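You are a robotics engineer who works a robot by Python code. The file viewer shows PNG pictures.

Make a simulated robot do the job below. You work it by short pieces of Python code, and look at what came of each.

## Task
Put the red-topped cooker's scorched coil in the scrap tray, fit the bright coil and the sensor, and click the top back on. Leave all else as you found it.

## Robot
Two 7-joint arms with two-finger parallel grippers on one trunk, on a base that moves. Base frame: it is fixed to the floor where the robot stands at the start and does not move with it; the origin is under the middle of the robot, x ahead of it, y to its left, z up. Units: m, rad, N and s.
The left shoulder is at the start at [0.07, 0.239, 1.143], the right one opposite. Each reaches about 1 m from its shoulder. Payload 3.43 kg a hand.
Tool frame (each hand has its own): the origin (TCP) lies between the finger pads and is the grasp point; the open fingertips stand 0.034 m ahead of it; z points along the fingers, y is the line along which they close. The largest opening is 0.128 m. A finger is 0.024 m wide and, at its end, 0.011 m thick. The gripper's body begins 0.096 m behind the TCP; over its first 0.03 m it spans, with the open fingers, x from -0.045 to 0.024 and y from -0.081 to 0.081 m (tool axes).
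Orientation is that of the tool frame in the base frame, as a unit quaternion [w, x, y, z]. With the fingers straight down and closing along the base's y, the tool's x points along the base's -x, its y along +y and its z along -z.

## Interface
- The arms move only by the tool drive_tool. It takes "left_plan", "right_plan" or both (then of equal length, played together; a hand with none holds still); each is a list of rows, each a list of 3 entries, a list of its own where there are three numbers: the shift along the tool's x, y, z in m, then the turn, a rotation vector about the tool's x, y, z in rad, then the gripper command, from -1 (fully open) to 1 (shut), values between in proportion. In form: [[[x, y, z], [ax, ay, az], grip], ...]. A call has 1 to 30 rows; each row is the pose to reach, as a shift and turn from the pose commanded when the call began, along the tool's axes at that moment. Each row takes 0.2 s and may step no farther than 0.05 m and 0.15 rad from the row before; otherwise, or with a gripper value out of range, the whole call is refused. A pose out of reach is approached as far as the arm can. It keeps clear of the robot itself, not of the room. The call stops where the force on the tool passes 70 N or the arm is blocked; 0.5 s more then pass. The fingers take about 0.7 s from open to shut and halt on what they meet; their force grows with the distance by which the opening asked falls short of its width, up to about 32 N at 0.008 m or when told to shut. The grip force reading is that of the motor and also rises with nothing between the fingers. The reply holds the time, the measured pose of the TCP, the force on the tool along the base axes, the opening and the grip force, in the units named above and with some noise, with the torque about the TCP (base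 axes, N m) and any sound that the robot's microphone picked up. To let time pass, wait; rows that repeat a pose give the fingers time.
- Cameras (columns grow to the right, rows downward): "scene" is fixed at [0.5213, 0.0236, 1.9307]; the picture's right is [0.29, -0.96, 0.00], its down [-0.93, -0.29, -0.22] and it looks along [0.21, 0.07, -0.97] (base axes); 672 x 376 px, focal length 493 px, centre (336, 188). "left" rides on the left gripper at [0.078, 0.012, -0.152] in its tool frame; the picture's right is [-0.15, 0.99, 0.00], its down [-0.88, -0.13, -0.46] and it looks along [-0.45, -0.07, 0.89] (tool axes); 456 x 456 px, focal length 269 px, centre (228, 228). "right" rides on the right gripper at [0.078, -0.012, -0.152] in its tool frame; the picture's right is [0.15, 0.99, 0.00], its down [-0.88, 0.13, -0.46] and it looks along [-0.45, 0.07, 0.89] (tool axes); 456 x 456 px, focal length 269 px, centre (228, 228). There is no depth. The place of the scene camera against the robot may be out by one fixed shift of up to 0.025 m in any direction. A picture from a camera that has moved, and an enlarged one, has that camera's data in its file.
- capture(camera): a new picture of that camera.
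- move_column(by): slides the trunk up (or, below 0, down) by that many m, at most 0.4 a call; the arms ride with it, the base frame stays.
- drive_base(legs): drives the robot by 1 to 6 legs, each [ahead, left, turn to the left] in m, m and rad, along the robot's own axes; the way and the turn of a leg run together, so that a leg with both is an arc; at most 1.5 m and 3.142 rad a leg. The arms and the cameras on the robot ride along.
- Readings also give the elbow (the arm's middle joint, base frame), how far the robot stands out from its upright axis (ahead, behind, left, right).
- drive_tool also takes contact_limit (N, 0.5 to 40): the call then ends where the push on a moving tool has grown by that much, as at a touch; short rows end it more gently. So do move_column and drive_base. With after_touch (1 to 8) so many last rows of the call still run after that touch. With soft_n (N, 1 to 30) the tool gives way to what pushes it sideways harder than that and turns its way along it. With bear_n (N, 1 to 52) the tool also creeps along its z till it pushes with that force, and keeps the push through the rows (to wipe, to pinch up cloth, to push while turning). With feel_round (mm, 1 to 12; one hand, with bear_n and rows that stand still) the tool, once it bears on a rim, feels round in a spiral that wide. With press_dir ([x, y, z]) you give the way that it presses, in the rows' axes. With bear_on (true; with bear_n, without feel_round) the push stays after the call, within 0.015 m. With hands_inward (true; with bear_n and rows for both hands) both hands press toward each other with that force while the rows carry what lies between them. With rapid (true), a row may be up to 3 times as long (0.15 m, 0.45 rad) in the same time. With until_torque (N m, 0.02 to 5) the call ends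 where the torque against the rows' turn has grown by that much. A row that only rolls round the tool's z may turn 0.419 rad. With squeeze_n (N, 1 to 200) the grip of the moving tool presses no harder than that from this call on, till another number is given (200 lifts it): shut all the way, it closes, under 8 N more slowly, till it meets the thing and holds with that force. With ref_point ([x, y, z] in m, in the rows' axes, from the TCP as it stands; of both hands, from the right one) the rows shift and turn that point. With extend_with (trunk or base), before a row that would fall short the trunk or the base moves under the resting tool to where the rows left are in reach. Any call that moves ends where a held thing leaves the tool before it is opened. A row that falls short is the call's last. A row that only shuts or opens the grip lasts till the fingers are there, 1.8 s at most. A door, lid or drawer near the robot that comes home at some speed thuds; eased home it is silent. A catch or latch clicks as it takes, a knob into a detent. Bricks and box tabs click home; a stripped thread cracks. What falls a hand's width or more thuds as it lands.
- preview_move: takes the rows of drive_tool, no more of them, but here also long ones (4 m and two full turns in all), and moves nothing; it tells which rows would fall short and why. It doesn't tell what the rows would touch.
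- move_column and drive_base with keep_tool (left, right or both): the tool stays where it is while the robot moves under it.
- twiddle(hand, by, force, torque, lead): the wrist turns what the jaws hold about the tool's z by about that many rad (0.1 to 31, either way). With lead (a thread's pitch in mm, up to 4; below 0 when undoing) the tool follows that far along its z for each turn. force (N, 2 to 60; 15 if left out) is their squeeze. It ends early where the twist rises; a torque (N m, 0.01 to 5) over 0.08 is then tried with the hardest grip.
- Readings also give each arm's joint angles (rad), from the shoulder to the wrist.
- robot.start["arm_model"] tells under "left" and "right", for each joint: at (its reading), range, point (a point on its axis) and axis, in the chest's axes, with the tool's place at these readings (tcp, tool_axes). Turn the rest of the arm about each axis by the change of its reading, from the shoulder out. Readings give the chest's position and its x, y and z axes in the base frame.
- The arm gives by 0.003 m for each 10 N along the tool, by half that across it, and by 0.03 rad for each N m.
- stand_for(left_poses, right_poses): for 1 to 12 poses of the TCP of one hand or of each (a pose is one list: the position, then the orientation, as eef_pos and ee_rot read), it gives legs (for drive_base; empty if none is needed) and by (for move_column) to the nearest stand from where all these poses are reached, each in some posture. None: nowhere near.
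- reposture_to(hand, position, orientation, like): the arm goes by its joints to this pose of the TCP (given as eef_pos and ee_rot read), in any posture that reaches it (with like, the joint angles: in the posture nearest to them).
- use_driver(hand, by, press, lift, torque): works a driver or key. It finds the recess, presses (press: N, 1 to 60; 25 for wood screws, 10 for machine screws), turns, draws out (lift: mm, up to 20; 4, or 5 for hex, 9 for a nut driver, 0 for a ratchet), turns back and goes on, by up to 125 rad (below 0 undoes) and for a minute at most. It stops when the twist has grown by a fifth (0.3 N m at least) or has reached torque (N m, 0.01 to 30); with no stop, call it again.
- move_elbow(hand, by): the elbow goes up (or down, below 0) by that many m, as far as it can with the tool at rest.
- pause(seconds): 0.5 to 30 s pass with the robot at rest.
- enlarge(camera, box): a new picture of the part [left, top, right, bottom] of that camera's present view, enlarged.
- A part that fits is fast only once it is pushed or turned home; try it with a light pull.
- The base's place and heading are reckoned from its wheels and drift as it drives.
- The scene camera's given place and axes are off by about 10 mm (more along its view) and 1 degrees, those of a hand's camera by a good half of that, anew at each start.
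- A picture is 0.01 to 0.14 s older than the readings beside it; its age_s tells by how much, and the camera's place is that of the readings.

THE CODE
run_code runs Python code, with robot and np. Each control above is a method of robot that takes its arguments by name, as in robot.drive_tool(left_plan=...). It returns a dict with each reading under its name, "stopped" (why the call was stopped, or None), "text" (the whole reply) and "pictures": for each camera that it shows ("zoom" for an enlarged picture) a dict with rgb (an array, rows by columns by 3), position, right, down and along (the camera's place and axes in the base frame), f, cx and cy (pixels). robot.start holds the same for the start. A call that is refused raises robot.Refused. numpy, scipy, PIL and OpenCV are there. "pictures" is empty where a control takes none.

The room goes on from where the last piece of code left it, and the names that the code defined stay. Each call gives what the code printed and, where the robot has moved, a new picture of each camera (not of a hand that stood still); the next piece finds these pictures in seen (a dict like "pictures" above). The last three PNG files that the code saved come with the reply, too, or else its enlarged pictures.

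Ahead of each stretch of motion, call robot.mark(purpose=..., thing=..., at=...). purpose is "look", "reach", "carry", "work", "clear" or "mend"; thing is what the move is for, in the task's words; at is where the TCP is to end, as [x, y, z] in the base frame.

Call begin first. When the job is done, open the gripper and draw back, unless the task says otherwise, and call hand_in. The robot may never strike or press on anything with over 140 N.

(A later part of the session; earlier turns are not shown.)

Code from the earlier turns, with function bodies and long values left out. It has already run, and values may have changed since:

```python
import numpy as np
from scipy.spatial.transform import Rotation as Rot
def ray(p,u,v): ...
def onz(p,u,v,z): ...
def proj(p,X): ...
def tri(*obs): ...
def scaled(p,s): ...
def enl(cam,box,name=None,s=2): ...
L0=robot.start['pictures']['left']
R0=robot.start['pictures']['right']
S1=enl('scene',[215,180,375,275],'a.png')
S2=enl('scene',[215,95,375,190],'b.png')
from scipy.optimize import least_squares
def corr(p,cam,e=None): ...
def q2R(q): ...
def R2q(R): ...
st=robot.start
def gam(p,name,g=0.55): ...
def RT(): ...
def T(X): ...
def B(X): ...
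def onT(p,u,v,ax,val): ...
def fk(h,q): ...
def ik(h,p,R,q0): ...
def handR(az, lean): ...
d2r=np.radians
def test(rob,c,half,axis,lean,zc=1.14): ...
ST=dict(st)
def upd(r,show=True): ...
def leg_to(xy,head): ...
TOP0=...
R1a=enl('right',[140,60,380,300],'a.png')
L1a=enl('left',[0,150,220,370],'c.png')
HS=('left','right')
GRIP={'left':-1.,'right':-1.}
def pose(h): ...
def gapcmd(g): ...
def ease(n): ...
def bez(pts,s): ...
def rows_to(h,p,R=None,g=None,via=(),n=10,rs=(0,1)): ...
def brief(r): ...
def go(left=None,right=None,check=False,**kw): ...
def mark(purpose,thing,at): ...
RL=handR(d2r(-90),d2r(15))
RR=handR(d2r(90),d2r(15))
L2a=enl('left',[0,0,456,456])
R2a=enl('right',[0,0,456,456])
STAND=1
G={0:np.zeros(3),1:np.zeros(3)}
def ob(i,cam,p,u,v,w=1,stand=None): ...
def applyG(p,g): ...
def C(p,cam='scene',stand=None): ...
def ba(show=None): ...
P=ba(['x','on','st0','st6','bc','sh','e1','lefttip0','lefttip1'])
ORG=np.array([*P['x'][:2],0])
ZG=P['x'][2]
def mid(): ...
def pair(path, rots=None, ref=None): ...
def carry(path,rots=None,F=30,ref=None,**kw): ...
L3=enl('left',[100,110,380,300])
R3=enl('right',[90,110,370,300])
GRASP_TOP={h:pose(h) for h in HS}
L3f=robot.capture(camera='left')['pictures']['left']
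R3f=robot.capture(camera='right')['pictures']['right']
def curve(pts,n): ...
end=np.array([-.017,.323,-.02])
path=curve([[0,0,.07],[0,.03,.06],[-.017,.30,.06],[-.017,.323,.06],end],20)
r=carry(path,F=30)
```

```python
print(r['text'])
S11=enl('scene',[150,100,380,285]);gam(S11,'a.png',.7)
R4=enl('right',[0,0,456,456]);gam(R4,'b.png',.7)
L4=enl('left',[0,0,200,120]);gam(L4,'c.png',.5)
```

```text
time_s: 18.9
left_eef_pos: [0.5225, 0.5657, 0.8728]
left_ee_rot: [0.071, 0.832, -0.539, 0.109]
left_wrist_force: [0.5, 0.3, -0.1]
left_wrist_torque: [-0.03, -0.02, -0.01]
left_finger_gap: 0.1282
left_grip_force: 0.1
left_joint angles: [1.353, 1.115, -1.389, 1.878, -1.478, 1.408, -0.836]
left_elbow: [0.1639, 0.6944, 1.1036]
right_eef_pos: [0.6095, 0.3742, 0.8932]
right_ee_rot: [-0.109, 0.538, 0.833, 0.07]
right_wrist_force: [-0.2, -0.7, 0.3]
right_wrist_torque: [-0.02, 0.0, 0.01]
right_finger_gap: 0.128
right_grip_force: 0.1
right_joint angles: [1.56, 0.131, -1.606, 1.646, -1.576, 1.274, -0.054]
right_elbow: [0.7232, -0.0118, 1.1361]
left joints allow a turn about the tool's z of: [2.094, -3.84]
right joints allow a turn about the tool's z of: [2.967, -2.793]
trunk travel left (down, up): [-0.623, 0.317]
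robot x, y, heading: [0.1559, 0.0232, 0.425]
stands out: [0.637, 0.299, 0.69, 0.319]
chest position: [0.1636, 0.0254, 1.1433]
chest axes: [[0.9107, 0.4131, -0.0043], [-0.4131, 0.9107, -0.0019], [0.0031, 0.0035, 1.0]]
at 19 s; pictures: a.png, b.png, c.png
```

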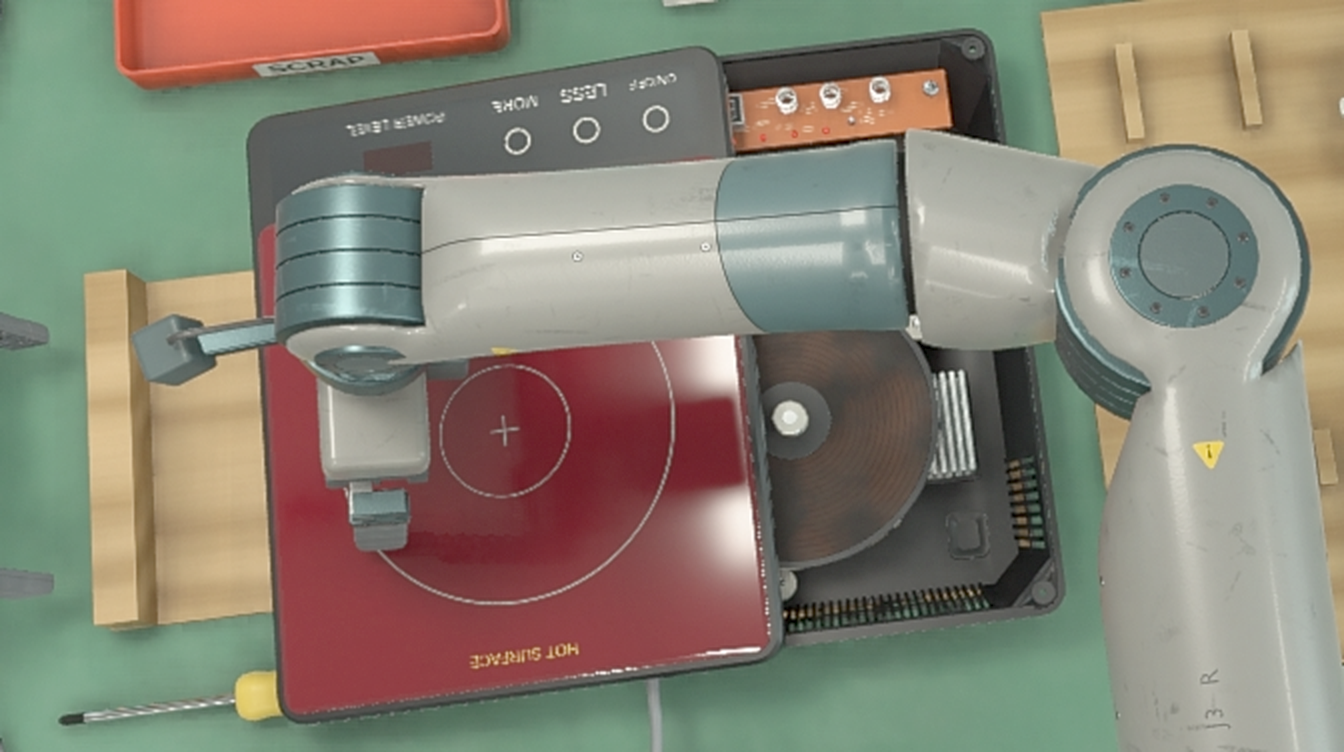

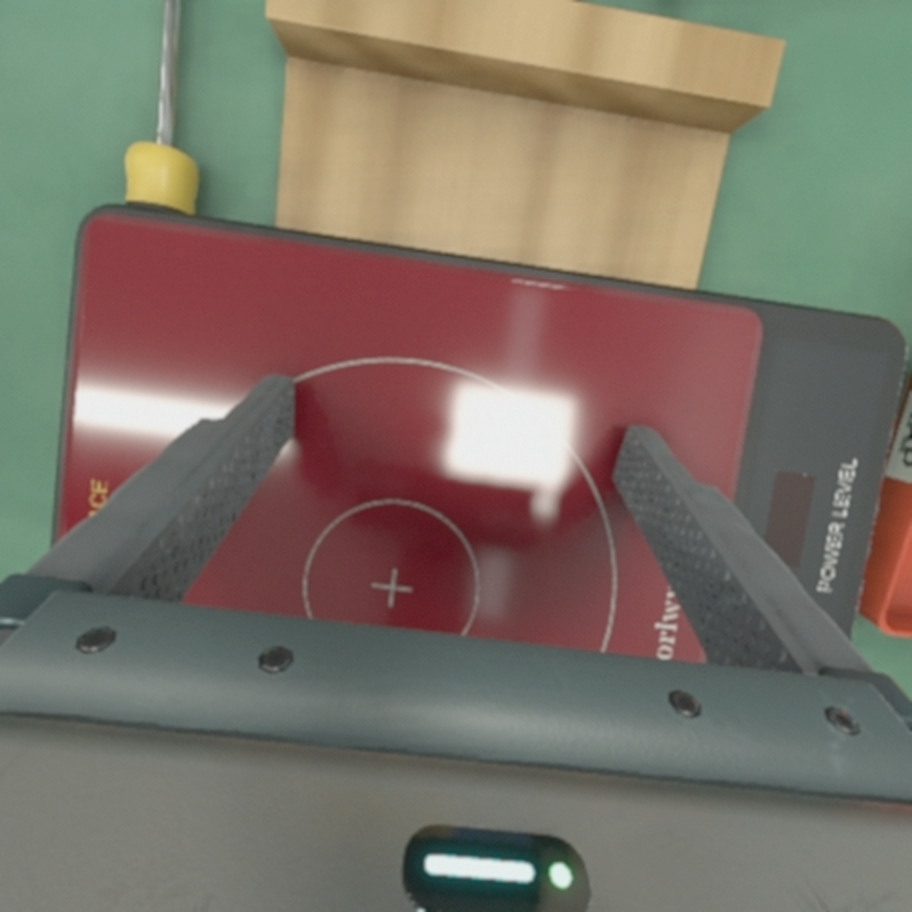

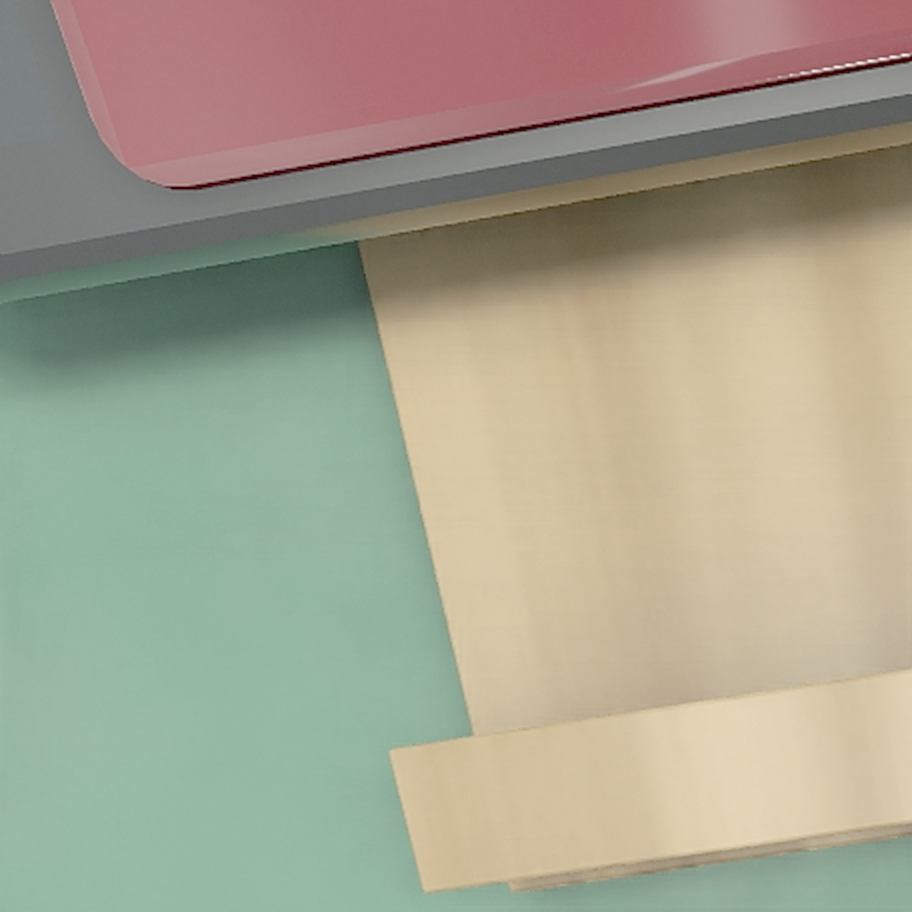

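```python
TOPM={k:T(P[k])-[0,0,ZG] for k in ['x','C','H','E','more','less','on','d1','d2','d3','d4']}
def fit_rigid(model,obs,x0):
    def f(x):
        R=Rot.from_rotvec(x[3:]).as_matrix();r=[]
        for k,cam,p,u,v in obs:
            r+=list((proj(C(p,cam),B(R@model[k]+x[:3]))-[u,v])/p['f']*(493/.2 if cam=='scene' else 269/.4))
        return r
    s=least_squares(f,x0,x_scale=.001,loss='soft_l1',f_scale=2);print('fit',s.x,'sd',np.sqrt(np.diag(np.linalg.inv(s.jac.T@s.jac))),'res',np.round(s.fun,1));return s.x[:3],Rot.from_rotvec(s.x[3:]).as_matrix()
obs=[(k,'scene',S11,*uv) for k,uv in dict(x=(504,430.5),more=(517.5,141),less=(586,130),on=(655.5,119),H=(573,648),E=(475,661),d3=(363,150),d4=(430,141)).items()]
obs+=[(k,'right',R4,*uv) for k,uv in dict(x=(391.5,587.5),d2=(774,471),d3=(811,474),d4=(801,569),E=(99,485)).items()]
tp,tR=fit_rigid(TOPM,obs,[0,.16,.86,0,0,0])
for X in(-.043,.097):
    for Y in(-.1395,.1395): print(tp+tR@[X,Y,-.0155])
# skirt seen from the left camera, in the top's axes
for uv in[(500,162),(500,189),(500,215)]:
    o,d=ray(C(L4,'left'),*uv);o=tR.T@(T(o)-tp);d=tR.T@RT().T@d;print(o+d*(.1395-o[1])/d[1],d)
for uv in[(994,50),(1064,590),(950,29),(1030,616),(972,47),(1041,593)]: print('base',onT(C(S11),*uv,2,.85))
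print('sensor',onT(C(S11),790,417,2,.857))
S12=enl('scene',[280,185,375,260]);gam(S12,'a.png',.55)
S13=enl('scene',[270,95,375,145]);gam(S13,'b.png',.55)
```

```text
fit [-0.0056  0.1556  0.8596 -0.1669 -0.0264  0.0002] sd [0.0002 0.0002 0.0003 0.0083 0.0029 0.0012] res [ 1.6 -0.4  0.5 -1.1  0.1 -1.5 -0.4 -2.3  1.1  1.2 -0.   1.3  2.9  1.5
  3.7 -0.5 -0.6  0.2  2.4 -3.6  4.   0.  -3.7 -1.6 -0.9 -2.4]
[-0.0484  0.0154  0.8664]
[-0.0479  0.2905  0.82  ]
[0.0915 0.0157 0.87  ]
[0.0921 0.2908 0.8237]
[0.0826 0.1395 0.0009] [ 0.2927 -0.271  -0.917 ]
[ 0.0872  0.1395 -0.0103] [ 0.2977 -0.2579 -0.9192]
[ 0.0922  0.1395 -0.0224] [ 0.3026 -0.245  -0.9211]
base [ 0.1846 -0.135   0.85  ]
base [-0.126  -0.1354  0.85  ]
base [ 0.2002 -0.1115  0.85  ]
base [-0.1377 -0.1155  0.85  ]
base [ 0.1879 -0.1227  0.85  ]
base [-0.1262 -0.1229  0.85  ]
sensor [-0.0158  0.0015  0.857 ]
at 19 s; pictures: a.png, b.png
```

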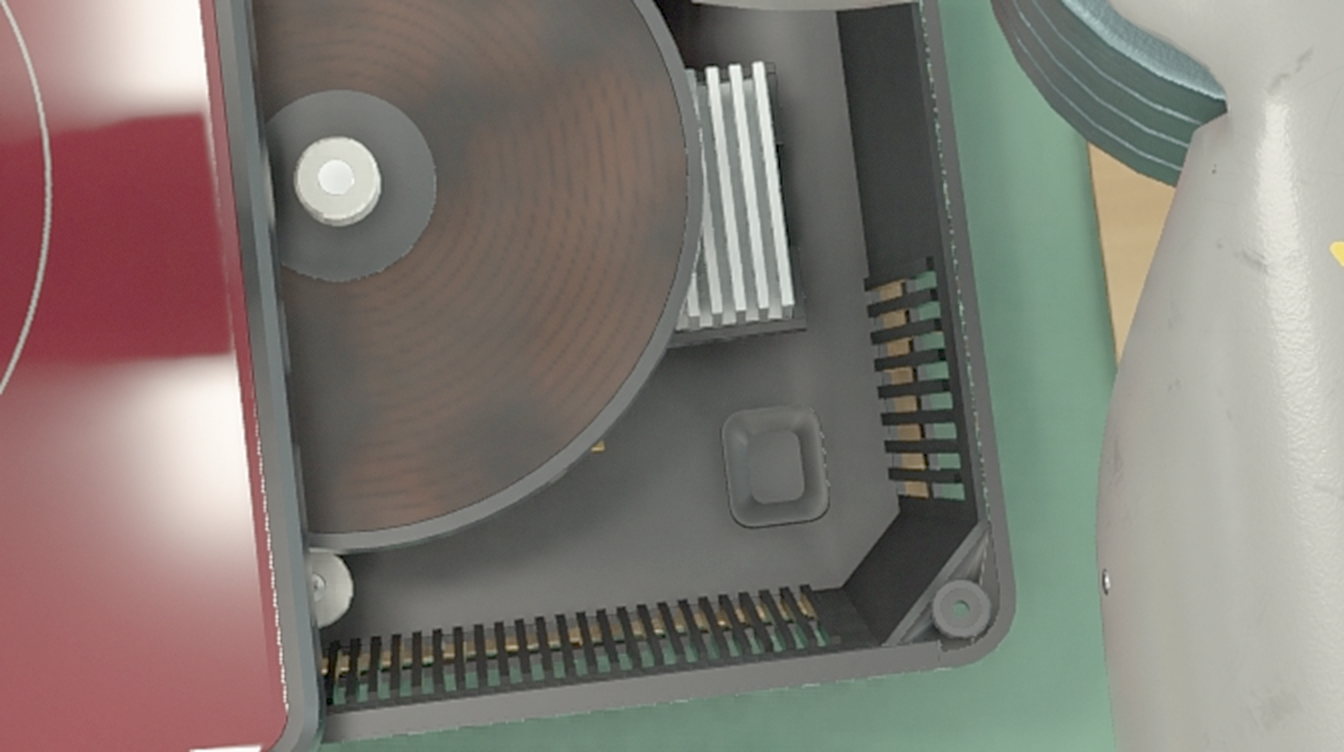

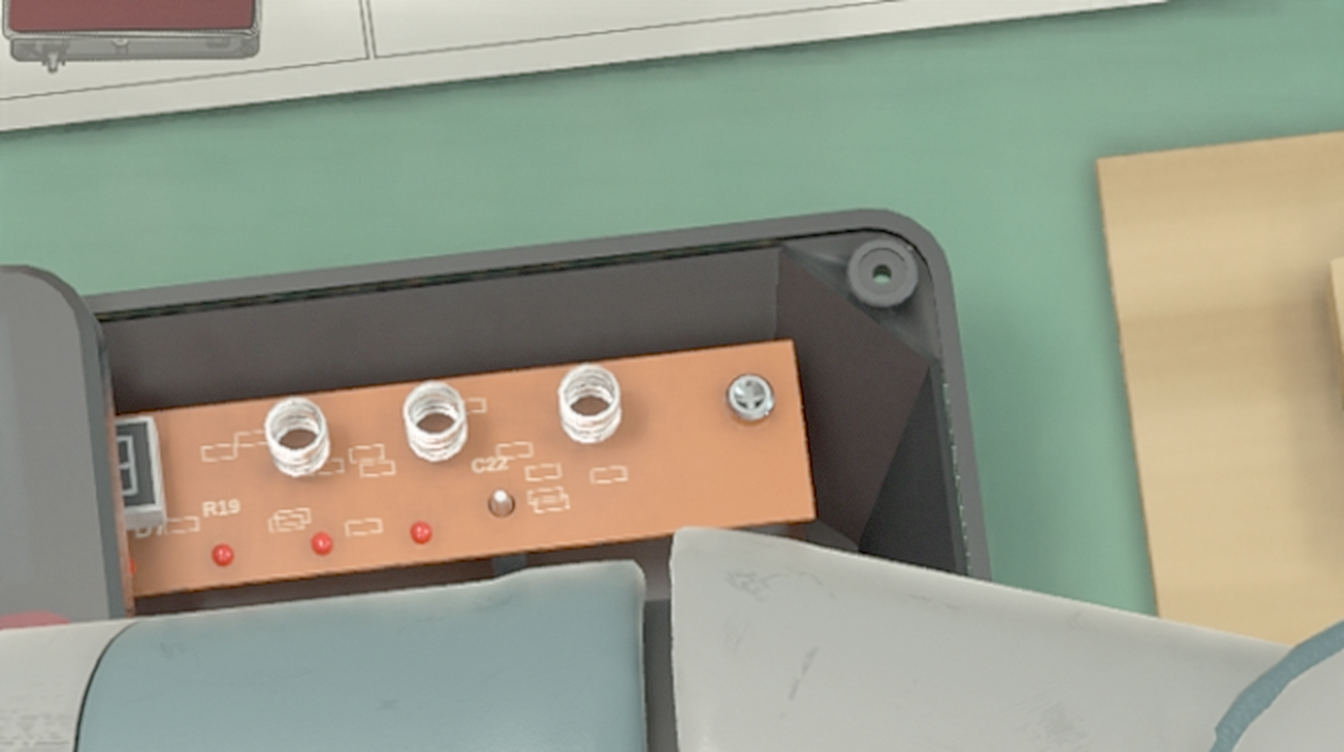

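```python
for k in range(4):
    c=robot.capture(camera='right');print({a:c[a] for a in c if a not in('pictures',)},c['pictures']['right']['position'],c['pictures']['right']['along'])
print(R4['position'],seen['right']['position'])
for h,p in(('right',R4),('left',L4)):
    R=q2R(ST[h+'_ee_rot']);print(R.T@(p['position']-ST[h+'_eef_pos']),R.T@p['along'],R.T@p['right'])
for h,p in(('right',R0),('left',L0)):
    R=q2R(st[h+'_ee_rot']);print(R.T@(p['position']-st[h+'_eef_pos']),R.T@p['along'],R.T@p['right'])
```

```text
{'stopped': None, 'text': 'taken', 'taken': ''} [0.5847 0.4014 1.0623] [ 0.1462 -0.1611 -0.9761]
{'stopped': None, 'text': 'taken', 'taken': ''} [0.5847 0.4014 1.0623] [ 0.1462 -0.1611 -0.9761]
{'stopped': None, 'text': 'taken', 'taken': ''} [0.5847 0.4014 1.0623] [ 0.1462 -0.1611 -0.9761]
{'stopped': None, 'text': 'taken', 'taken': ''} [0.5847 0.4014 1.0623] [ 0.1462 -0.1611 -0.9761]
[0.5847 0.4014 1.0623] [0.5847 0.4014 1.0623]
[ 0.0773 -0.0115 -0.1544] [-0.4508  0.0676  0.8901] [ 0.1455  0.9893 -0.0015]
[ 0.0773  0.0117 -0.1528] [-0.4513 -0.0684  0.8898] [-0.147   0.9892  0.0014]
[ 0.0768 -0.0119 -0.1528] [-0.449   0.0686  0.891 ] [ 0.148   0.989  -0.0015]
[ 0.0772  0.0132 -0.1528] [-0.4519 -0.0698  0.8893] [-0.1496  0.9887  0.0017]
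at 19 s; pictures: none, as the robot has not moved
```

```python
SAMP={h:[] for h in HS};CP={}
def camM(p):
    U,_,Vt=np.linalg.svd(np.array([p['right'],p['down'],p['along']]).T);return U@Vt
def samp(h,p,t,R): SAMP[h].append((R.T@(p['position']-t),R.T@camM(p)))
for h,p0,p3,p4 in(('left',L0,L3,L4),('right',R0,R3,R4)):
    samp(h,p0,st[h+'_eef_pos'],q2R(st[h+'_ee_rot']));samp(h,p4,ST[h+'_eef_pos'],q2R(ST[h+'_ee_rot']));samp(h,p3,B(GRASP_TOP[h][0]),RT()@GRASP_TOP[h][1]);CP[h]=p4
def mount(h):
    o='right' if h=='left' else 'left';F=np.diag([1,-1,1.]);F2=np.diag([-1,1,1.])
    ts=[s[0] for s in SAMP[h]]+[F@s[0] for s in SAMP[o]];Ms=[s[1] for s in SAMP[h]]+[F@s[1]@F2 for s in SAMP[o]]
    return np.mean(ts,0),Rot.from_matrix(Ms).mean().as_matrix()
def pose_of(h,p):
    t,M=mount(h);p=applyG(p,G[STAND]);R=camM(p)@M.T
    return T(p['position']-R@t),RT().T@R
def pose(h): return pose_of(h,CP[h])
def upd(r,show=True):
    for k in r:
        if k!='pictures': ST[k]=r[k]
    for h in HS:
        CP[h]=robot.capture(camera=h)['pictures'][h];samp(h,CP[h],ST[h+'_eef_pos'],q2R(ST[h+'_ee_rot']))
        if np.linalg.norm(ST[h+'_wrist_torque'])<.08 and np.linalg.norm(ST[h+'_wrist_force'])<2.5: CMDR[h]=pose(h)[1]
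    if show: print(r['text'])
    return r
CMDR={h:pose(h)[1] for h in HS}
def go(left=None,right=None,check=False,**kw):
    a={}
    if left is not None: a['left_plan']=left
    if right is not None: a['right_plan']=right
    if check: print(robot.preview_move(**a)['text']);return
    r=robot.drive_tool(**a,**kw)
    for h,pl in(('left',left),('right',right)):
        if pl is not None:
            GRIP[h]=pl[-1][2];CMDR[h]=CMDR[h]@Rot.from_rotvec(pl[-1][1]).as_matrix()
    upd(r,False);brief(r);return r
def pair(path,rots=None):
    rots=[np.zeros(3)]*len(path) if rots is None else rots
    return [[[(CMDR[h].T@np.array(d,float)).tolist(),(CMDR[h].T@np.array(w,float)).tolist(),GRIP[h]] for d,w in zip(path,rots)] for h in HS]
def carry(path,rots=None,F=30,ref=None,**kw):
    l,r_=pair(path,rots);p=pose('right')[0];ref=tipmid() if ref is None else np.array(ref)
    return go(l,r_,hands_inward=True,bear_n=F,ref_point=(CMDR['right'].T@(ref-p)).tolist(),**kw)
TIP=np.array([.011,0,.034])
def tip(h): p,R=pose(h);return p+R@TIP
def tipmid(): return (tip('left')+tip('right'))/2
print(mount('left'))
tg={}
for h,s in(('left',1),('right',-1)):
    R=tR@handR(d2r(-90*s),d2r(17));tg[h]=(tp+tR@[.027,s*.1435,-.0205]-R@TIP,R);print(tg[h][0],tg[h][0]+R@[-.012,.07,.034],tg[h][0]+R@[-.012,-.07,.034])
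pl=rows_to('left',*tg['left'],via=[[.012,.42,.91],tg['left'][0]+[0,.015,.09]],n=14)
pr=rows_to('right',*tg['right'],via=[[.012,.2,.97],tg['right'][0]+[0,-.02,.09],tg['right'][0]+[0,-.02,.05]],n=14)
go(pl,pr,check=True)
mark('mend',"cooker's top",tg['right'][0])
r=go(pl,pr)
L5=enl('left',[0,0,456,456]);gam(L5,'a.png',.7)
R5=enl('right',[0,0,456,456]);gam(R5,'b.png',.7)
S14=enl('scene',[150,100,380,285]);gam(S14,'c.png',.7)
```

```text
(array([ 0.077 ,  0.0122, -0.1532]), array([[-0.1465, -0.88  , -0.4517],
       [ 0.9892, -0.1298, -0.068 ],
       [ 0.0012, -0.4568,  0.8896]]))
[0.0215 0.3188 0.8417] [-0.0475  0.3142  0.8041] [0.0924 0.3145 0.8078]
[ 0.0208 -0.0045  0.8962] [ 0.0918 -0.0119  0.8628] [-0.0482 -0.0122  0.8591]
every row is in reach
t 22.9 stopped None
left [0.0233 0.3179 0.8409] z [ 0.0205 -0.4505 -0.8926] y [-0.9997 -0.0001 -0.0229] F [0.1071 1.7054 1.    ] M [ 0.0349  0.1268 -0.07  ] gap 0.1282 0.0
right [ 0.0184 -0.0054  0.8941] z [ 0.0259  0.1336 -0.9907] y [ 0.9997 -0.0002  0.0261] F [-0.6105 -0.3838 -0.9   ] M [ 0.0356  0.006  -0.03  ] gap 0.128 0.1
left joints allow a turn about the tool's z of: [2.269, -3.665]
right joints allow a turn about the tool's z of: [3.142, -2.793]
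at 23 s; pictures: scene, right, left, a.png, b.png, c.png
```

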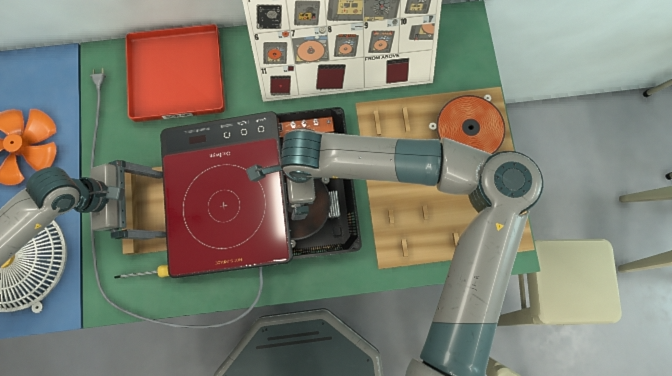

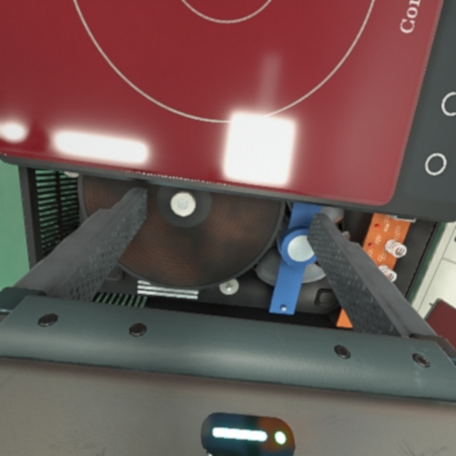

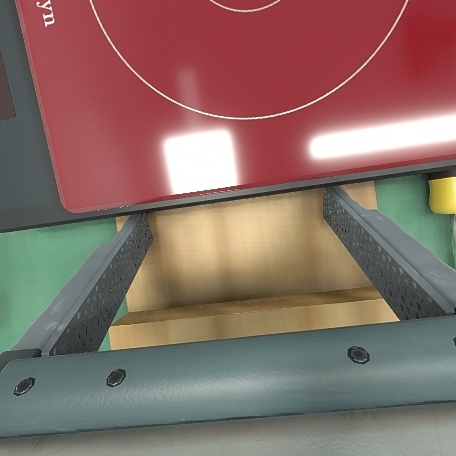

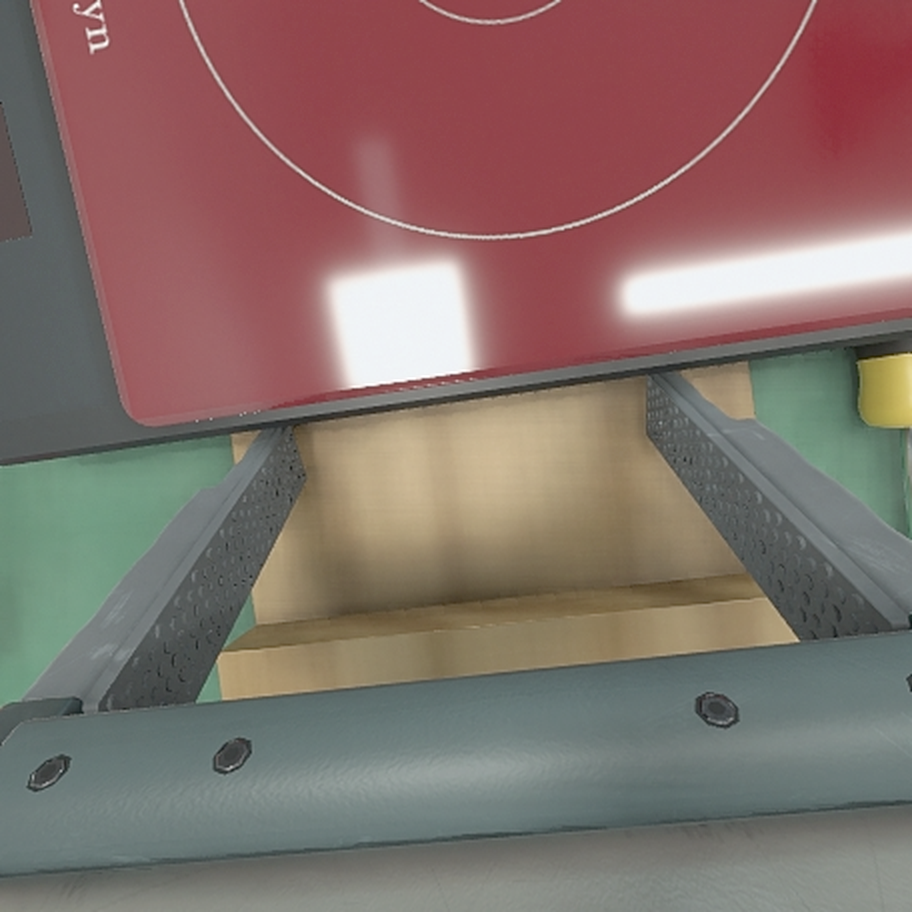

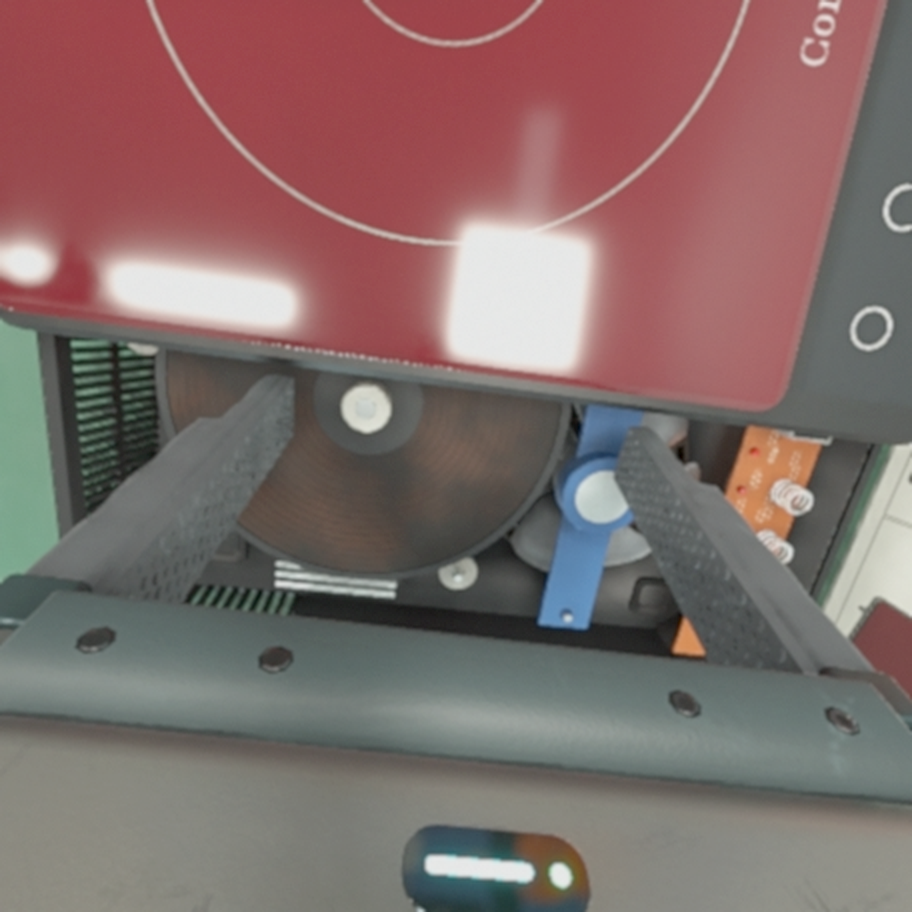

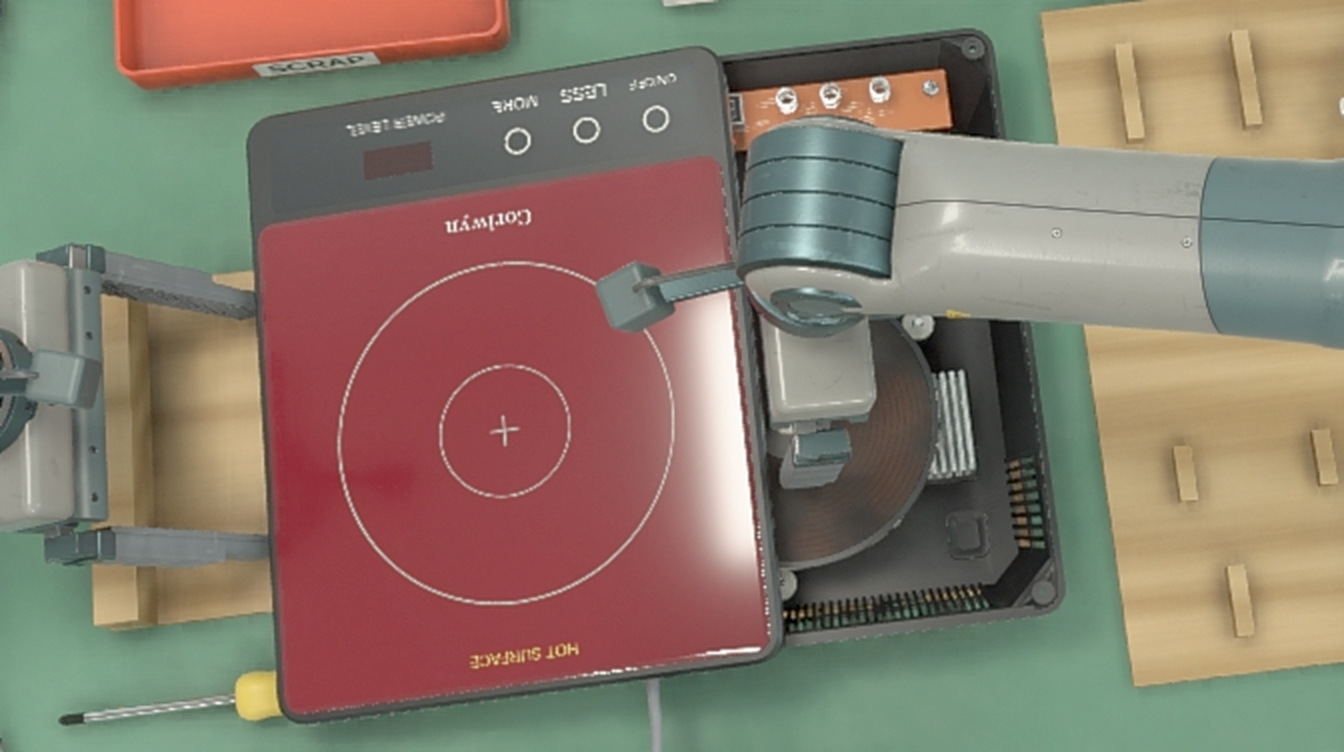

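```python
from scipy.ndimage import map_coordinates,gaussian_filter,gaussian_filter1d
def Bm(X): return np.array(X)@RT().T+ORG
def circ(c,r,a0=0,a1=360,n=90):
    a=d2r(np.linspace(a0,a1,n,endpoint=False));N=np.c_[np.cos(a),np.sin(a),0*a];return np.array(c)+r*N,N
def search(pc,X,N,w,mode,chan=None,thr=8):
    im=pc['rgb'].astype(float);g=im.mean(2) if chan is None else im@np.array(chan,float)
    g=gaussian_filter(g,1.0);s=np.linspace(-w,w,61);out=[]
    for k in range(len(X)):
        uv=proj(pc,Bm(X[k]+s[:,None]*N[k]))
        if uv.min()<2 or uv[:,0].max()>g.shape[1]-3 or uv[:,1].max()>g.shape[0]-3: continue
        v=map_coordinates(g,[uv[:,1]-.5,uv[:,0]-.5],order=1)
        if mode=='ridge': sc=v-np.maximum(np.median(v[:20]),np.median(v[-20:]))
        else:
            sc=np.gradient(gaussian_filter1d(v,1))*8;sc=sc if mode=='up' else -sc if mode=='down' else abs(sc)
        j=int(np.argmax(sc))
        if 2<j<58 and sc[j]>thr: out.append((k,uv[j]))
    return out
def fit_circle(pc,c,r,w,mode,chan=None,thr=8,a0=0,a1=360):
    X,N=circ(c,r,a0,a1);pts=np.array([onT(pc,*uv,2,c[2]) for k,uv in search(pc,X,N,w,mode,chan,thr)])
    s=least_squares(lambda x:np.hypot(pts[:,0]-x[0],pts[:,1]-x[1])-x[2],[c[0],c[1],r],loss='cauchy',f_scale=.0003)
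    return s.x,len(pts),float(np.median(abs(s.fun)))
for p,cam in((TOP0[4],'scene'),(R1a,'right'),(L1a,'left')):
    print(fit_circle(C(p,cam),[0,0,ZG],.0925,.004,'ridge',[0,1,0]),fit_circle(C(p,cam),[0,0,ZG],.036,.004,'ridge',[0,1,0]))
def fit_curves(curves,pics,x0,pts=(),model=None,ws=(.004,.002),prior=None,draw=False):
    # curves: (points, normals, mode, channel, threshold) in the thing's axes
    x=np.array(x0,float)
    for w in ws:
        R=Rot.from_rotvec(x[3:]).as_matrix();M=[]
        for cam,p in pics:
            pc=C(p,cam);A=[];Nn=[];U=[]
            for X,N,mode,chan,thr in curves:
                for k,uv in search(pc,X@R.T+x[:3],N@R.T,w,mode,chan,thr):
                    tg_=np.cross([0,0,1],N[k]);t2=proj(pc,B(R@(X[k]+.001*tg_)+x[:3]))-proj(pc,B(R@X[k]+x[:3]));t2/=np.linalg.norm(t2)
                    A.append(X[k]);Nn.append([-t2[1],t2[0]]);U.append(uv)
            if A: M.append((pc,np.array(A),np.array(Nn),np.array(U),(493/.2 if cam=='scene' else 269/.4)/p['f']/2))
        pp=[(model[k],C(p,cam),np.array([u,v]),(493/.2 if cam=='scene' else 269/.4)/p['f']) for k,cam,p,u,v in pts]
        def parts(x):
            R=Rot.from_rotvec(x[3:]).as_matrix()
            r=[((proj(pc,Bm(A@R.T+x[:3]))-U)*Nn).sum(1)*k for pc,A,Nn,U,k in M]+[(proj(pc,B(R@X+x[:3]))-uv)*k for X,pc,uv,k in pp]
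            return r+[(x-x0)/(np.array(prior) if prior is not None else .05)]
        s=least_squares(lambda x:np.concatenate(parts(x)),x,x_scale=.001,loss='cauchy',f_scale=1.5);x=s.x
    print('fit',x,'sd',np.sqrt(np.diag(np.linalg.pinv(s.jac.T@s.jac))),[(len(a),round(float(np.median(abs(a))),2)) for a in parts(x)[:-1]])
    return x[:3],Rot.from_rotvec(x[3:]).as_matrix()
rb=fit_circle(C(TOP0[4]),[0,0,ZG],.0925,.004,'ridge',[0,1,0])[0][2];rs_=fit_circle(C(TOP0[4]),[0,0,ZG],.036,.004,'ridge',[0,1,0])[0][2]
TOPC=[(*circ([0,0,0],rb),'ridge',[0,1,0],20),(*circ([0,0,0],rs_,n=36),'ridge',[0,1,0],20)]
pts=obs[:4]+[('on','right',R5,871,328),('d2','left',L5,32,235)]
tp,tR=fit_curves(TOPC,[('scene',S14),('left',L5),('right',R5)],np.r_[tp,Rot.from_matrix(tR).as_rotvec()],pts,TOPM)
for h in HS:
    p,R=pose(h);print(h,[tR.T@(p+R@[.011,y,.034]-tp) for y in(-.07,.07)],[p+R@[-.012,y,.034] for y in(-.07,.07)],T(ST[h+'_eef_pos']))
```

```text
(array([-0.0004, -0.    ,  0.0938]), 47, 0.00011245166711852661) (array([-0.0003, -0.    ,  0.0361]), 90, 0.00017255717529220116)
(array([-0.0001, -0.    ,  0.0936]), 73, 0.0002472166215667648) (array([0.    , 0.0001, 0.0361]), 73, 0.00018996188164948496)
(array([-0.0002,  0.0008,  0.0935]), 63, 0.0001486589868560373) (array([0.0003, 0.0008, 0.0363]), 47, 6.614104497503631e-05)
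fit [-0.0047  0.1565  0.8558 -0.1213 -0.0246  0.0028] sd [0.0001 0.0001 0.0003 0.004  0.0045 0.0024] [(113, 0.24), (38, 0.55), (12, 0.87), (2, 0.94), (2, 0.4), (2, 0.89), (2, 1.11), (2, 4.0), (2, 7.62)]
left [array([ 0.0983,  0.1399, -0.0244]), array([-0.0417,  0.1404, -0.0241])] [array([0.0941, 0.3134, 0.8068]), array([-0.0458,  0.3133,  0.8036])] [0.0228 0.3187 0.8412]
right [array([-0.0465, -0.1459, -0.0124]), array([ 0.0935, -0.1465, -0.0122])] [array([-0.0506, -0.0128,  0.857 ]), array([ 0.0893, -0.0128,  0.8607])] [ 0.0177 -0.0071  0.8949]
at 23 s; pictures: none, as the robot has not moved
```

```python
def line(a,b,n_,n=20): return np.linspace(a,b,n),np.tile(np.array(n_,float),(n,1))
RED=[1,-1,0]
for nm,(X,N),ax in[('L',line([-.12,.134,ZG-.002],[.12,.134,ZG-.002],[0,1,0]),1),('R',line([-.12,-.134,ZG-.002],[.12,-.134,ZG-.002],[0,-1,0]),1),('F',line([.136,-.12,ZG-.002],[.136,.12,ZG-.002],[1,0,0]),0),('N',line([-.136,-.12,ZG-.002],[-.136,.12,ZG-.002],[-1,0,0]),0)]:
    o=[]
    for p,cam in((S1,'scene'),(S2,'scene'),(R1a,'right'),(R2a,'right'),(L2a,'left'),(R3,'right'),(L3,'left')):
        pc=C(p,cam);v=[onT(pc,*uv,2,ZG-.002)[ax] for k,uv in search(pc,X,N,.004,'down',RED,10)]
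        o.append(round(float(np.median(v)),4) if len(v)>3 else None)
    print(nm,o)
for p,cam in((S2,'scene'),(R2a,'right'),(scaled(R3f,2),'right')):
    print([fit_circle(C(p,cam),TOPM[k]+[0,0,ZG],.0068,.003,'ridge',[0,1,0]) for k in('on',)])
print(TOPM)
```

```text
L [0.1339, 0.1343, 0.1348, None, 0.1345, None, 0.1356]
R [-0.1343, -0.1337, -0.1344, -0.1341, None, -0.1371, None]
F [None, 0.1368, 0.1374, 0.1368, 0.1367, None, None]
N [-0.1367, None, -0.1369, -0.1377, None, None, None]
[(array([ 0.1629, -0.0993,  0.0066]), 90, 3.7577910217743635e-05)]
[(array([ 0.1626, -0.0994,  0.0066]), 90, 6.137927192437264e-05)]
[(array([ 0.1622, -0.1025,  0.0066]), 50, 4.394304217264413e-05)]
{'x': array([0., 0., 0.]), 'C': array([ 0.1171, -0.021 ,  0.    ]), 'H': array([-0.1222, -0.0284,  0.    ]), 'E': array([-0.1222,  0.0269,  0.    ]), 'more': array([ 0.1626, -0.0193, -0.0031]), 'less': array([ 0.1626, -0.0591, -0.0033]), 'on': array([ 0.1626, -0.0992, -0.0033]), 'd1': array([ 0.1543,  0.0309, -0.0033]), 'd2': array([ 0.1544,  0.071 , -0.0033]), 'd3': array([ 0.1711,  0.0707, -0.0031]), 'd4': array([ 0.1706,  0.0302, -0.0029])}
at 23 s; pictures: none, as the robot has not moved
```

```python
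TOPC=[(*circ([0,0,0],.0936),'ridge',[0,1,0],20),(*circ([0,0,0],.0361,n=36),'ridge',[0,1,0],20),
 (*line([-.12,.1342,-.002],[.12,.1342,-.002],[0,1,0]),'down',RED,10),(*line([-.12,-.1342,-.002],[.12,-.1342,-.002],[0,-1,0]),'down',RED,10),
 (*line([.1368,-.12,-.002],[.1368,.12,-.002],[1,0,0]),'down',RED,10),(*line([-.1368,-.12,-.002],[-.1368,.12,-.002],[-1,0,0]),'down',RED,10)]
TOPC+=[(*circ(TOPM[k],.0066,n=12),'ridge',[0,1,0],20) for k in('on','less','more')]
x0=np.r_[tp,Rot.from_matrix(tR).as_rotvec()]
for h,p in(('left',L5),('right',R5)):
    a_,b_=fit_curves(TOPC,[(h,p)],x0,ws=(.005,.003,.002))
    p_,R=pose(h);print(h,[b_.T@(p_+R@[.011,y,.034]-a_) for y in(-.07,.07)])
for h,p in(('left',L3f),('right',R3f)):
    a_,b_=fit_curves(TOPC,[(h,scaled(p,2))],[0,0,ZG,0,0,0],ws=(.005,.003,.002))
    p_,R=pose_of(h,p);print('first grasp',h,[b_.T@(p_+R@[.011,y,.034]-a_) for y in(-.07,.07)])
fit_curves(TOPC,[('right',R4)],x0,ws=(.005,.003,.002))
fit_curves(TOPC,[('scene',S14)],x0,ws=(.005,.003,.002))
tp,tR=fit_curves(TOPC,[('scene',S14),('left',L5),('right',R5),('right',R4),('left',L4)],x0,ws=(.005,.003,.002))
```

```text
fit [-0.0042  0.157   0.8581 -0.1431 -0.0408  0.0056] sd [0.0001 0.0001 0.0005 0.0073 0.0042 0.002 ] [(68, 0.41)]
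left [array([ 0.0976,  0.14  , -0.0252]), array([-0.0424,  0.1408, -0.0226])]
fit [-0.0068  0.1542  0.8577 -0.1235 -0.0357  0.0037] sd [0.0001 0.0001 0.0004 0.0066 0.0035 0.0013] [(89, 0.37)]
right [array([-0.0447, -0.1433, -0.0138]), array([ 0.0953, -0.144 , -0.0152])]
fit [-0.0017  0.0017  0.8657 -0.0072 -0.0162  0.0018] sd [0.0002 0.0001 0.0005 0.0071 0.0039 0.0017] [(70, 0.16)]
first grasp left [array([ 0.0991,  0.1394, -0.0149]), array([-0.0408,  0.1392, -0.0121])]
fit [-0.0014 -0.0035  0.866   0.0081 -0.0125  0.0011] sd [0.0002 0.0001 0.0005 0.0064 0.0033 0.0012] [(85, 0.34)]
first grasp right [array([-0.0417, -0.1367, -0.0139]), array([ 0.0983, -0.1365, -0.0158])]
fit [-0.0051  0.1549  0.858  -0.1321 -0.0093  0.0076] sd [0.0005 0.0002 0.0007 0.0069 0.009  0.0025] [(50, 0.12)]
fit [-0.0058  0.1557  0.8602 -0.1281 -0.0142  0.0054] sd [0.0002 0.0003 0.0012 0.0046 0.0057 0.0021] [(175, 0.17)]
fit [-0.0052  0.1563  0.8573 -0.1321 -0.015   0.006 ] sd [0.0001 0.0001 0.0003 0.0031 0.0025 0.0013] [(169, 0.34), (52, 0.83), (44, 1.65), (30, 1.89), (8, 0.59)]
at 23 s; pictures: none, as the robot has not moved
```

```python
R=Rot.from_rotvec([.035,0,.004]).as_matrix()@pose('right')[1]
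t=tip('right')+[.002,.001,-.0055]
mark('mend',"cooker's top",t-R@TIP)
r=go(None,rows_to('right',t-R@TIP,R,n=2))
r=carry([[0,0,0]]*4,F=36)
w=Rot.from_matrix(tR.T).as_rotvec()
mark('mend',"cooker's top",pose('right')[0]+[0,0,.02])
r=carry([np.array([0,0,.038])*s for s in ease(10)],[w*s for s in ease(10)],F=36)
def top_in_hands(x0):
    for h in HS:
        a_,b_=fit_curves(TOPC,[(h,scaled(CP[h],2))],x0,ws=(.008,.004,.002))
        p_,R=pose(h);print(h,[b_.T@(p_+R@[.011,y,.034]-a_) for y in(-.07,.07)])
top_in_hands([-.005,.155,.895,0,0,0])
```

```text
t 23.7 stopped None
left [0.0225 0.3179 0.8404] z [ 0.0211 -0.4505 -0.8925] y [-0.9997 -0.     -0.0237] F [-0.4342  0.7426  0.9   ] M [-0.0088  0.1026 -0.03  ] gap 0.1282 0.0
right [ 0.0197 -0.0061  0.8901] z [ 0.0249  0.1617 -0.9865] y [ 0.9997 -0.0007  0.0251] F [ 0.9911 -1.2115  4.8   ] M [-0.0362  0.4327  0.05  ] gap 0.1279 0.1
right joints allow a turn about the tool's z of: [3.142, -2.618]
t 25.0 stopped None
left [0.0228 0.3117 0.8412] z [ 0.0241 -0.4281 -0.9034] y [-0.9997 -0.003  -0.0252] F [-0.8661 30.0877 -4.    ] M [ 0.4802 -0.029  -0.13  ] gap 0.1282 0.1
right [0.0201 0.0003 0.8901] z [ 0.0154  0.1364 -0.9905] y [0.9999 0.0036 0.0161] F [ -2.3499 -32.3719  14.    ] M [-0.7652  0.4198  0.22  ] gap 0.128 0.1
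left joints allow a turn about the tool's z of: [2.269, -3.665]
right joints allow a turn about the tool's z of: [3.142, -2.793]
t 27.6 stopped None
left [0.0241 0.3087 0.8979] z [ 0.0115 -0.2972 -0.9548] y [-0.9999  0.0044 -0.0134] F [ 0.6353 35.8804 -3.    ] M [ 0.6089 -0.1086 -0.13  ] gap 0.1282 0.1
right [ 0.0224 -0.0052  0.8996] z [ 0.0062  0.2576 -0.9662] y [ 1.     -0.0039  0.0054] F [ -0.632  -34.8956  -3.3   ] M [-0.9075  0.0781  0.24  ] gap 0.128 0.0
left joints allow a turn about the tool's z of: [2.269, -3.491]
right joints allow a turn about the tool's z of: [3.316, -2.618]
fit [-0.0044  0.1522  0.8911  0.0077 -0.0257 -0.0075] sd [0.0001 0.0001 0.0004 0.0063 0.0037 0.0019] [(71, 0.28)]
left [array([ 0.0972,  0.1362, -0.0251]), array([-0.0428,  0.1358, -0.0234])]
fit [-0.0038  0.1498  0.8906  0.0279 -0.0242 -0.0065] sd [0.0001 0.0001 0.0004 0.0064 0.0033 0.0013] [(84, 0.4)]
right [array([-0.0431, -0.1361, -0.0166]), array([ 0.0968, -0.1358, -0.0192])]
at 28 s; pictures: scene, right, left
```

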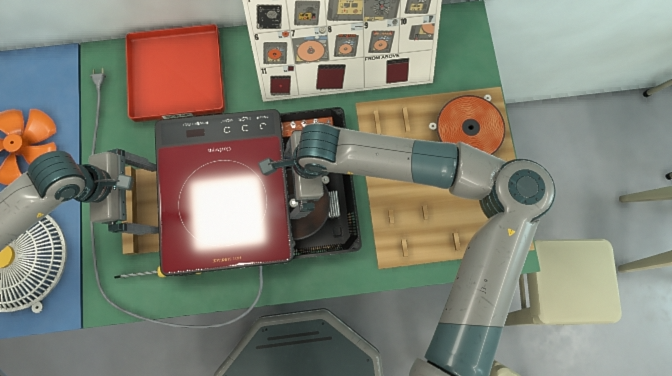

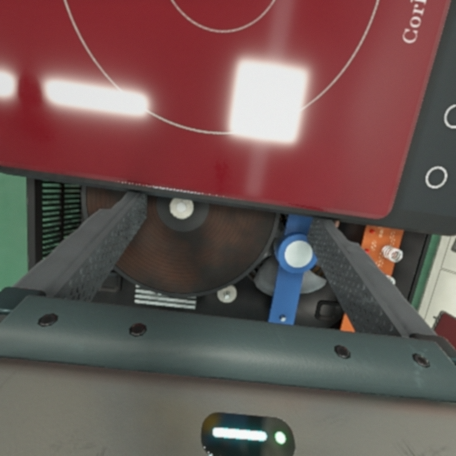

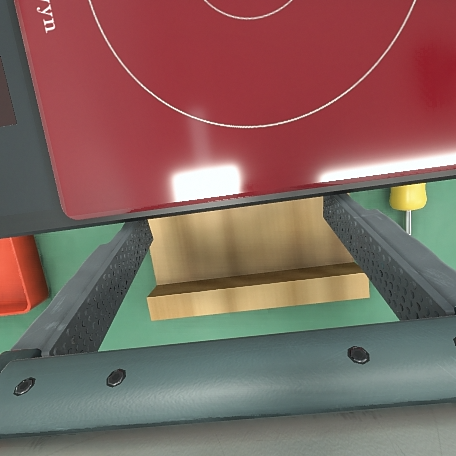

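```python
def poly(pts,n,rad=.02):
    # rounded polyline from the origin, sampled by length with soft ends
    pts=np.array([[0,0,0],*pts],float);D=[pts[0]]
    for a,b,c in zip(pts,pts[1:],pts[2:]):
        r1=min(rad,np.linalg.norm(a-b)/2);r2=min(rad,np.linalg.norm(c-b)/2)
        u=b+(a-b)/np.linalg.norm(a-b)*r1;v=b+(c-b)/np.linalg.norm(c-b)*r2
        D+=[bez([u,b,v],s) for s in np.linspace(0,1,12)]
    D=np.array(D+[pts[-1]]);L=np.r_[0,np.cumsum(np.linalg.norm(np.diff(D,axis=0),axis=1))]
    return [np.array([np.interp(s*L[-1],L,D[:,k]) for k in range(3)]) for s in ease(n)]
path=poly([[0,.012,.009],[-.012,.171,.009],[-.012,.171,-.034]],22,.03)
rots=[np.array([-.015,.01,.007])*s for s in ease(22)]
mark('carry',"cooker's top",pose('right')[0]+path[-1])
r=carry(path,rots,F=36)
top_in_hands([-.016,.322,.857,0,0,0])
```

```text
t 32.5 stopped None
left [0.0111 0.4815 0.8633] z [ 0.0048 -0.3144 -0.9493] y [-1.     -0.0054 -0.0033] F [ 0.7295 33.6464 -2.3   ] M [ 0.5541 -0.0841 -0.11  ] gap 0.1282 0.0
right [0.0109 0.1669 0.8671] z [-0.0026  0.2443 -0.9697] y [ 1.      0.0059 -0.0012] F [ -0.2103 -33.2216  -3.7   ] M [-0.8873  0.0252  0.3   ] gap 0.128 0.1
left joints allow a turn about the tool's z of: [1.92, -4.014]
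right joints allow a turn about the tool's z of: [3.142, -2.793]
fit [-0.0159  0.3241  0.8575  0.004  -0.0179  0.0034] sd [0.0001 0.0001 0.0004 0.0064 0.0037 0.0018] [(72, 0.3)]
left [array([ 0.0973,  0.1362, -0.0251]), array([-0.0427,  0.1359, -0.023 ])]
fit [-0.017   0.3216  0.857   0.0223 -0.0143  0.0045] sd [0.0001 0.0001 0.0004 0.0065 0.0032 0.0013] [(89, 0.4)]
right [array([-0.0431, -0.1364, -0.0164]), array([ 0.0968, -0.1362, -0.0186])]
at 32 s; pictures: scene, right, left
```

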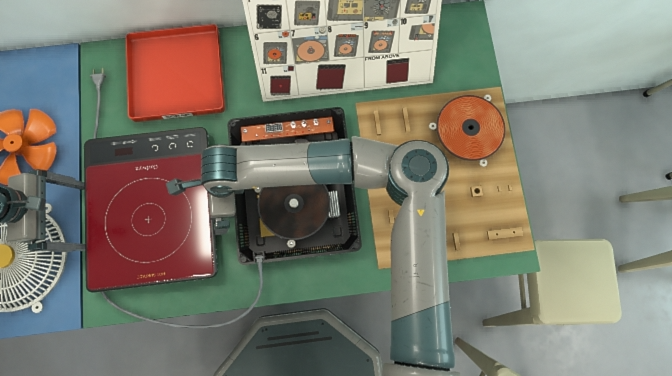

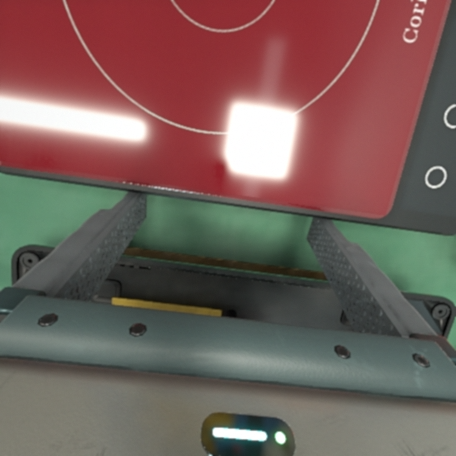

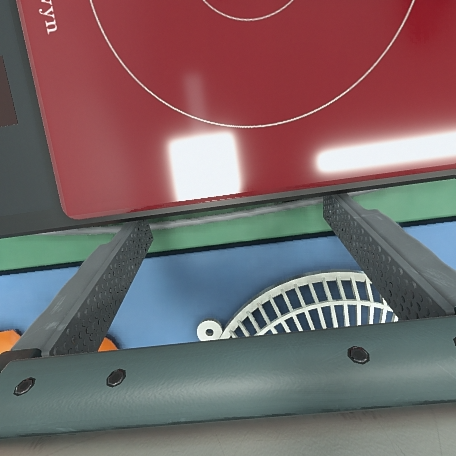

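```python
mark('carry',"cooker's top",pose('right')[0]+[0,0,-.02])
r=carry([[0,0,-z] for z in(.004,.008,.012,.015,.017,.019,.021)],F=30,contact_limit=5)
top_in_hands([-.016,.322,.857+pose('right')[0][2]-.8671,0,0,0])
```

```text
t 34.3 stopped None
left [0.0098 0.4824 0.8421] z [ 0.0058 -0.3165 -0.9486] y [-1.     -0.0079 -0.0035] F [ 2.1892 29.8137 -2.7   ] M [ 0.472  -0.0472 -0.08  ] gap 0.1282 0.0
right [0.0122 0.1667 0.8469] z [-0.0021  0.2502 -0.9682] y [ 1.      0.008  -0.0001] F [ -0.7669 -29.5747  -2.6   ] M [-0.696   0.1586  0.47  ] gap 0.128 0.1
left joints allow a turn about the tool's z of: [1.92, -4.014]
right joints allow a turn about the tool's z of: [3.142, -2.793]
fit [-0.0169  0.3249  0.837   0.0009 -0.0179  0.0055] sd [0.0001 0.0001 0.0004 0.0065 0.0038 0.002 ] [(71, 0.28)]
left [array([ 0.0972,  0.1363, -0.0252]), array([-0.0428,  0.1359, -0.0232])]
fit [-0.016   0.3216  0.8367  0.0207 -0.0152  0.0064] sd [0.0001 0.0001 0.0004 0.0064 0.0032 0.0013] [(90, 0.35)]
right [array([-0.0431, -0.1364, -0.0165]), array([ 0.0969, -0.1362, -0.0187])]
at 34 s; pictures: scene, right, left
```

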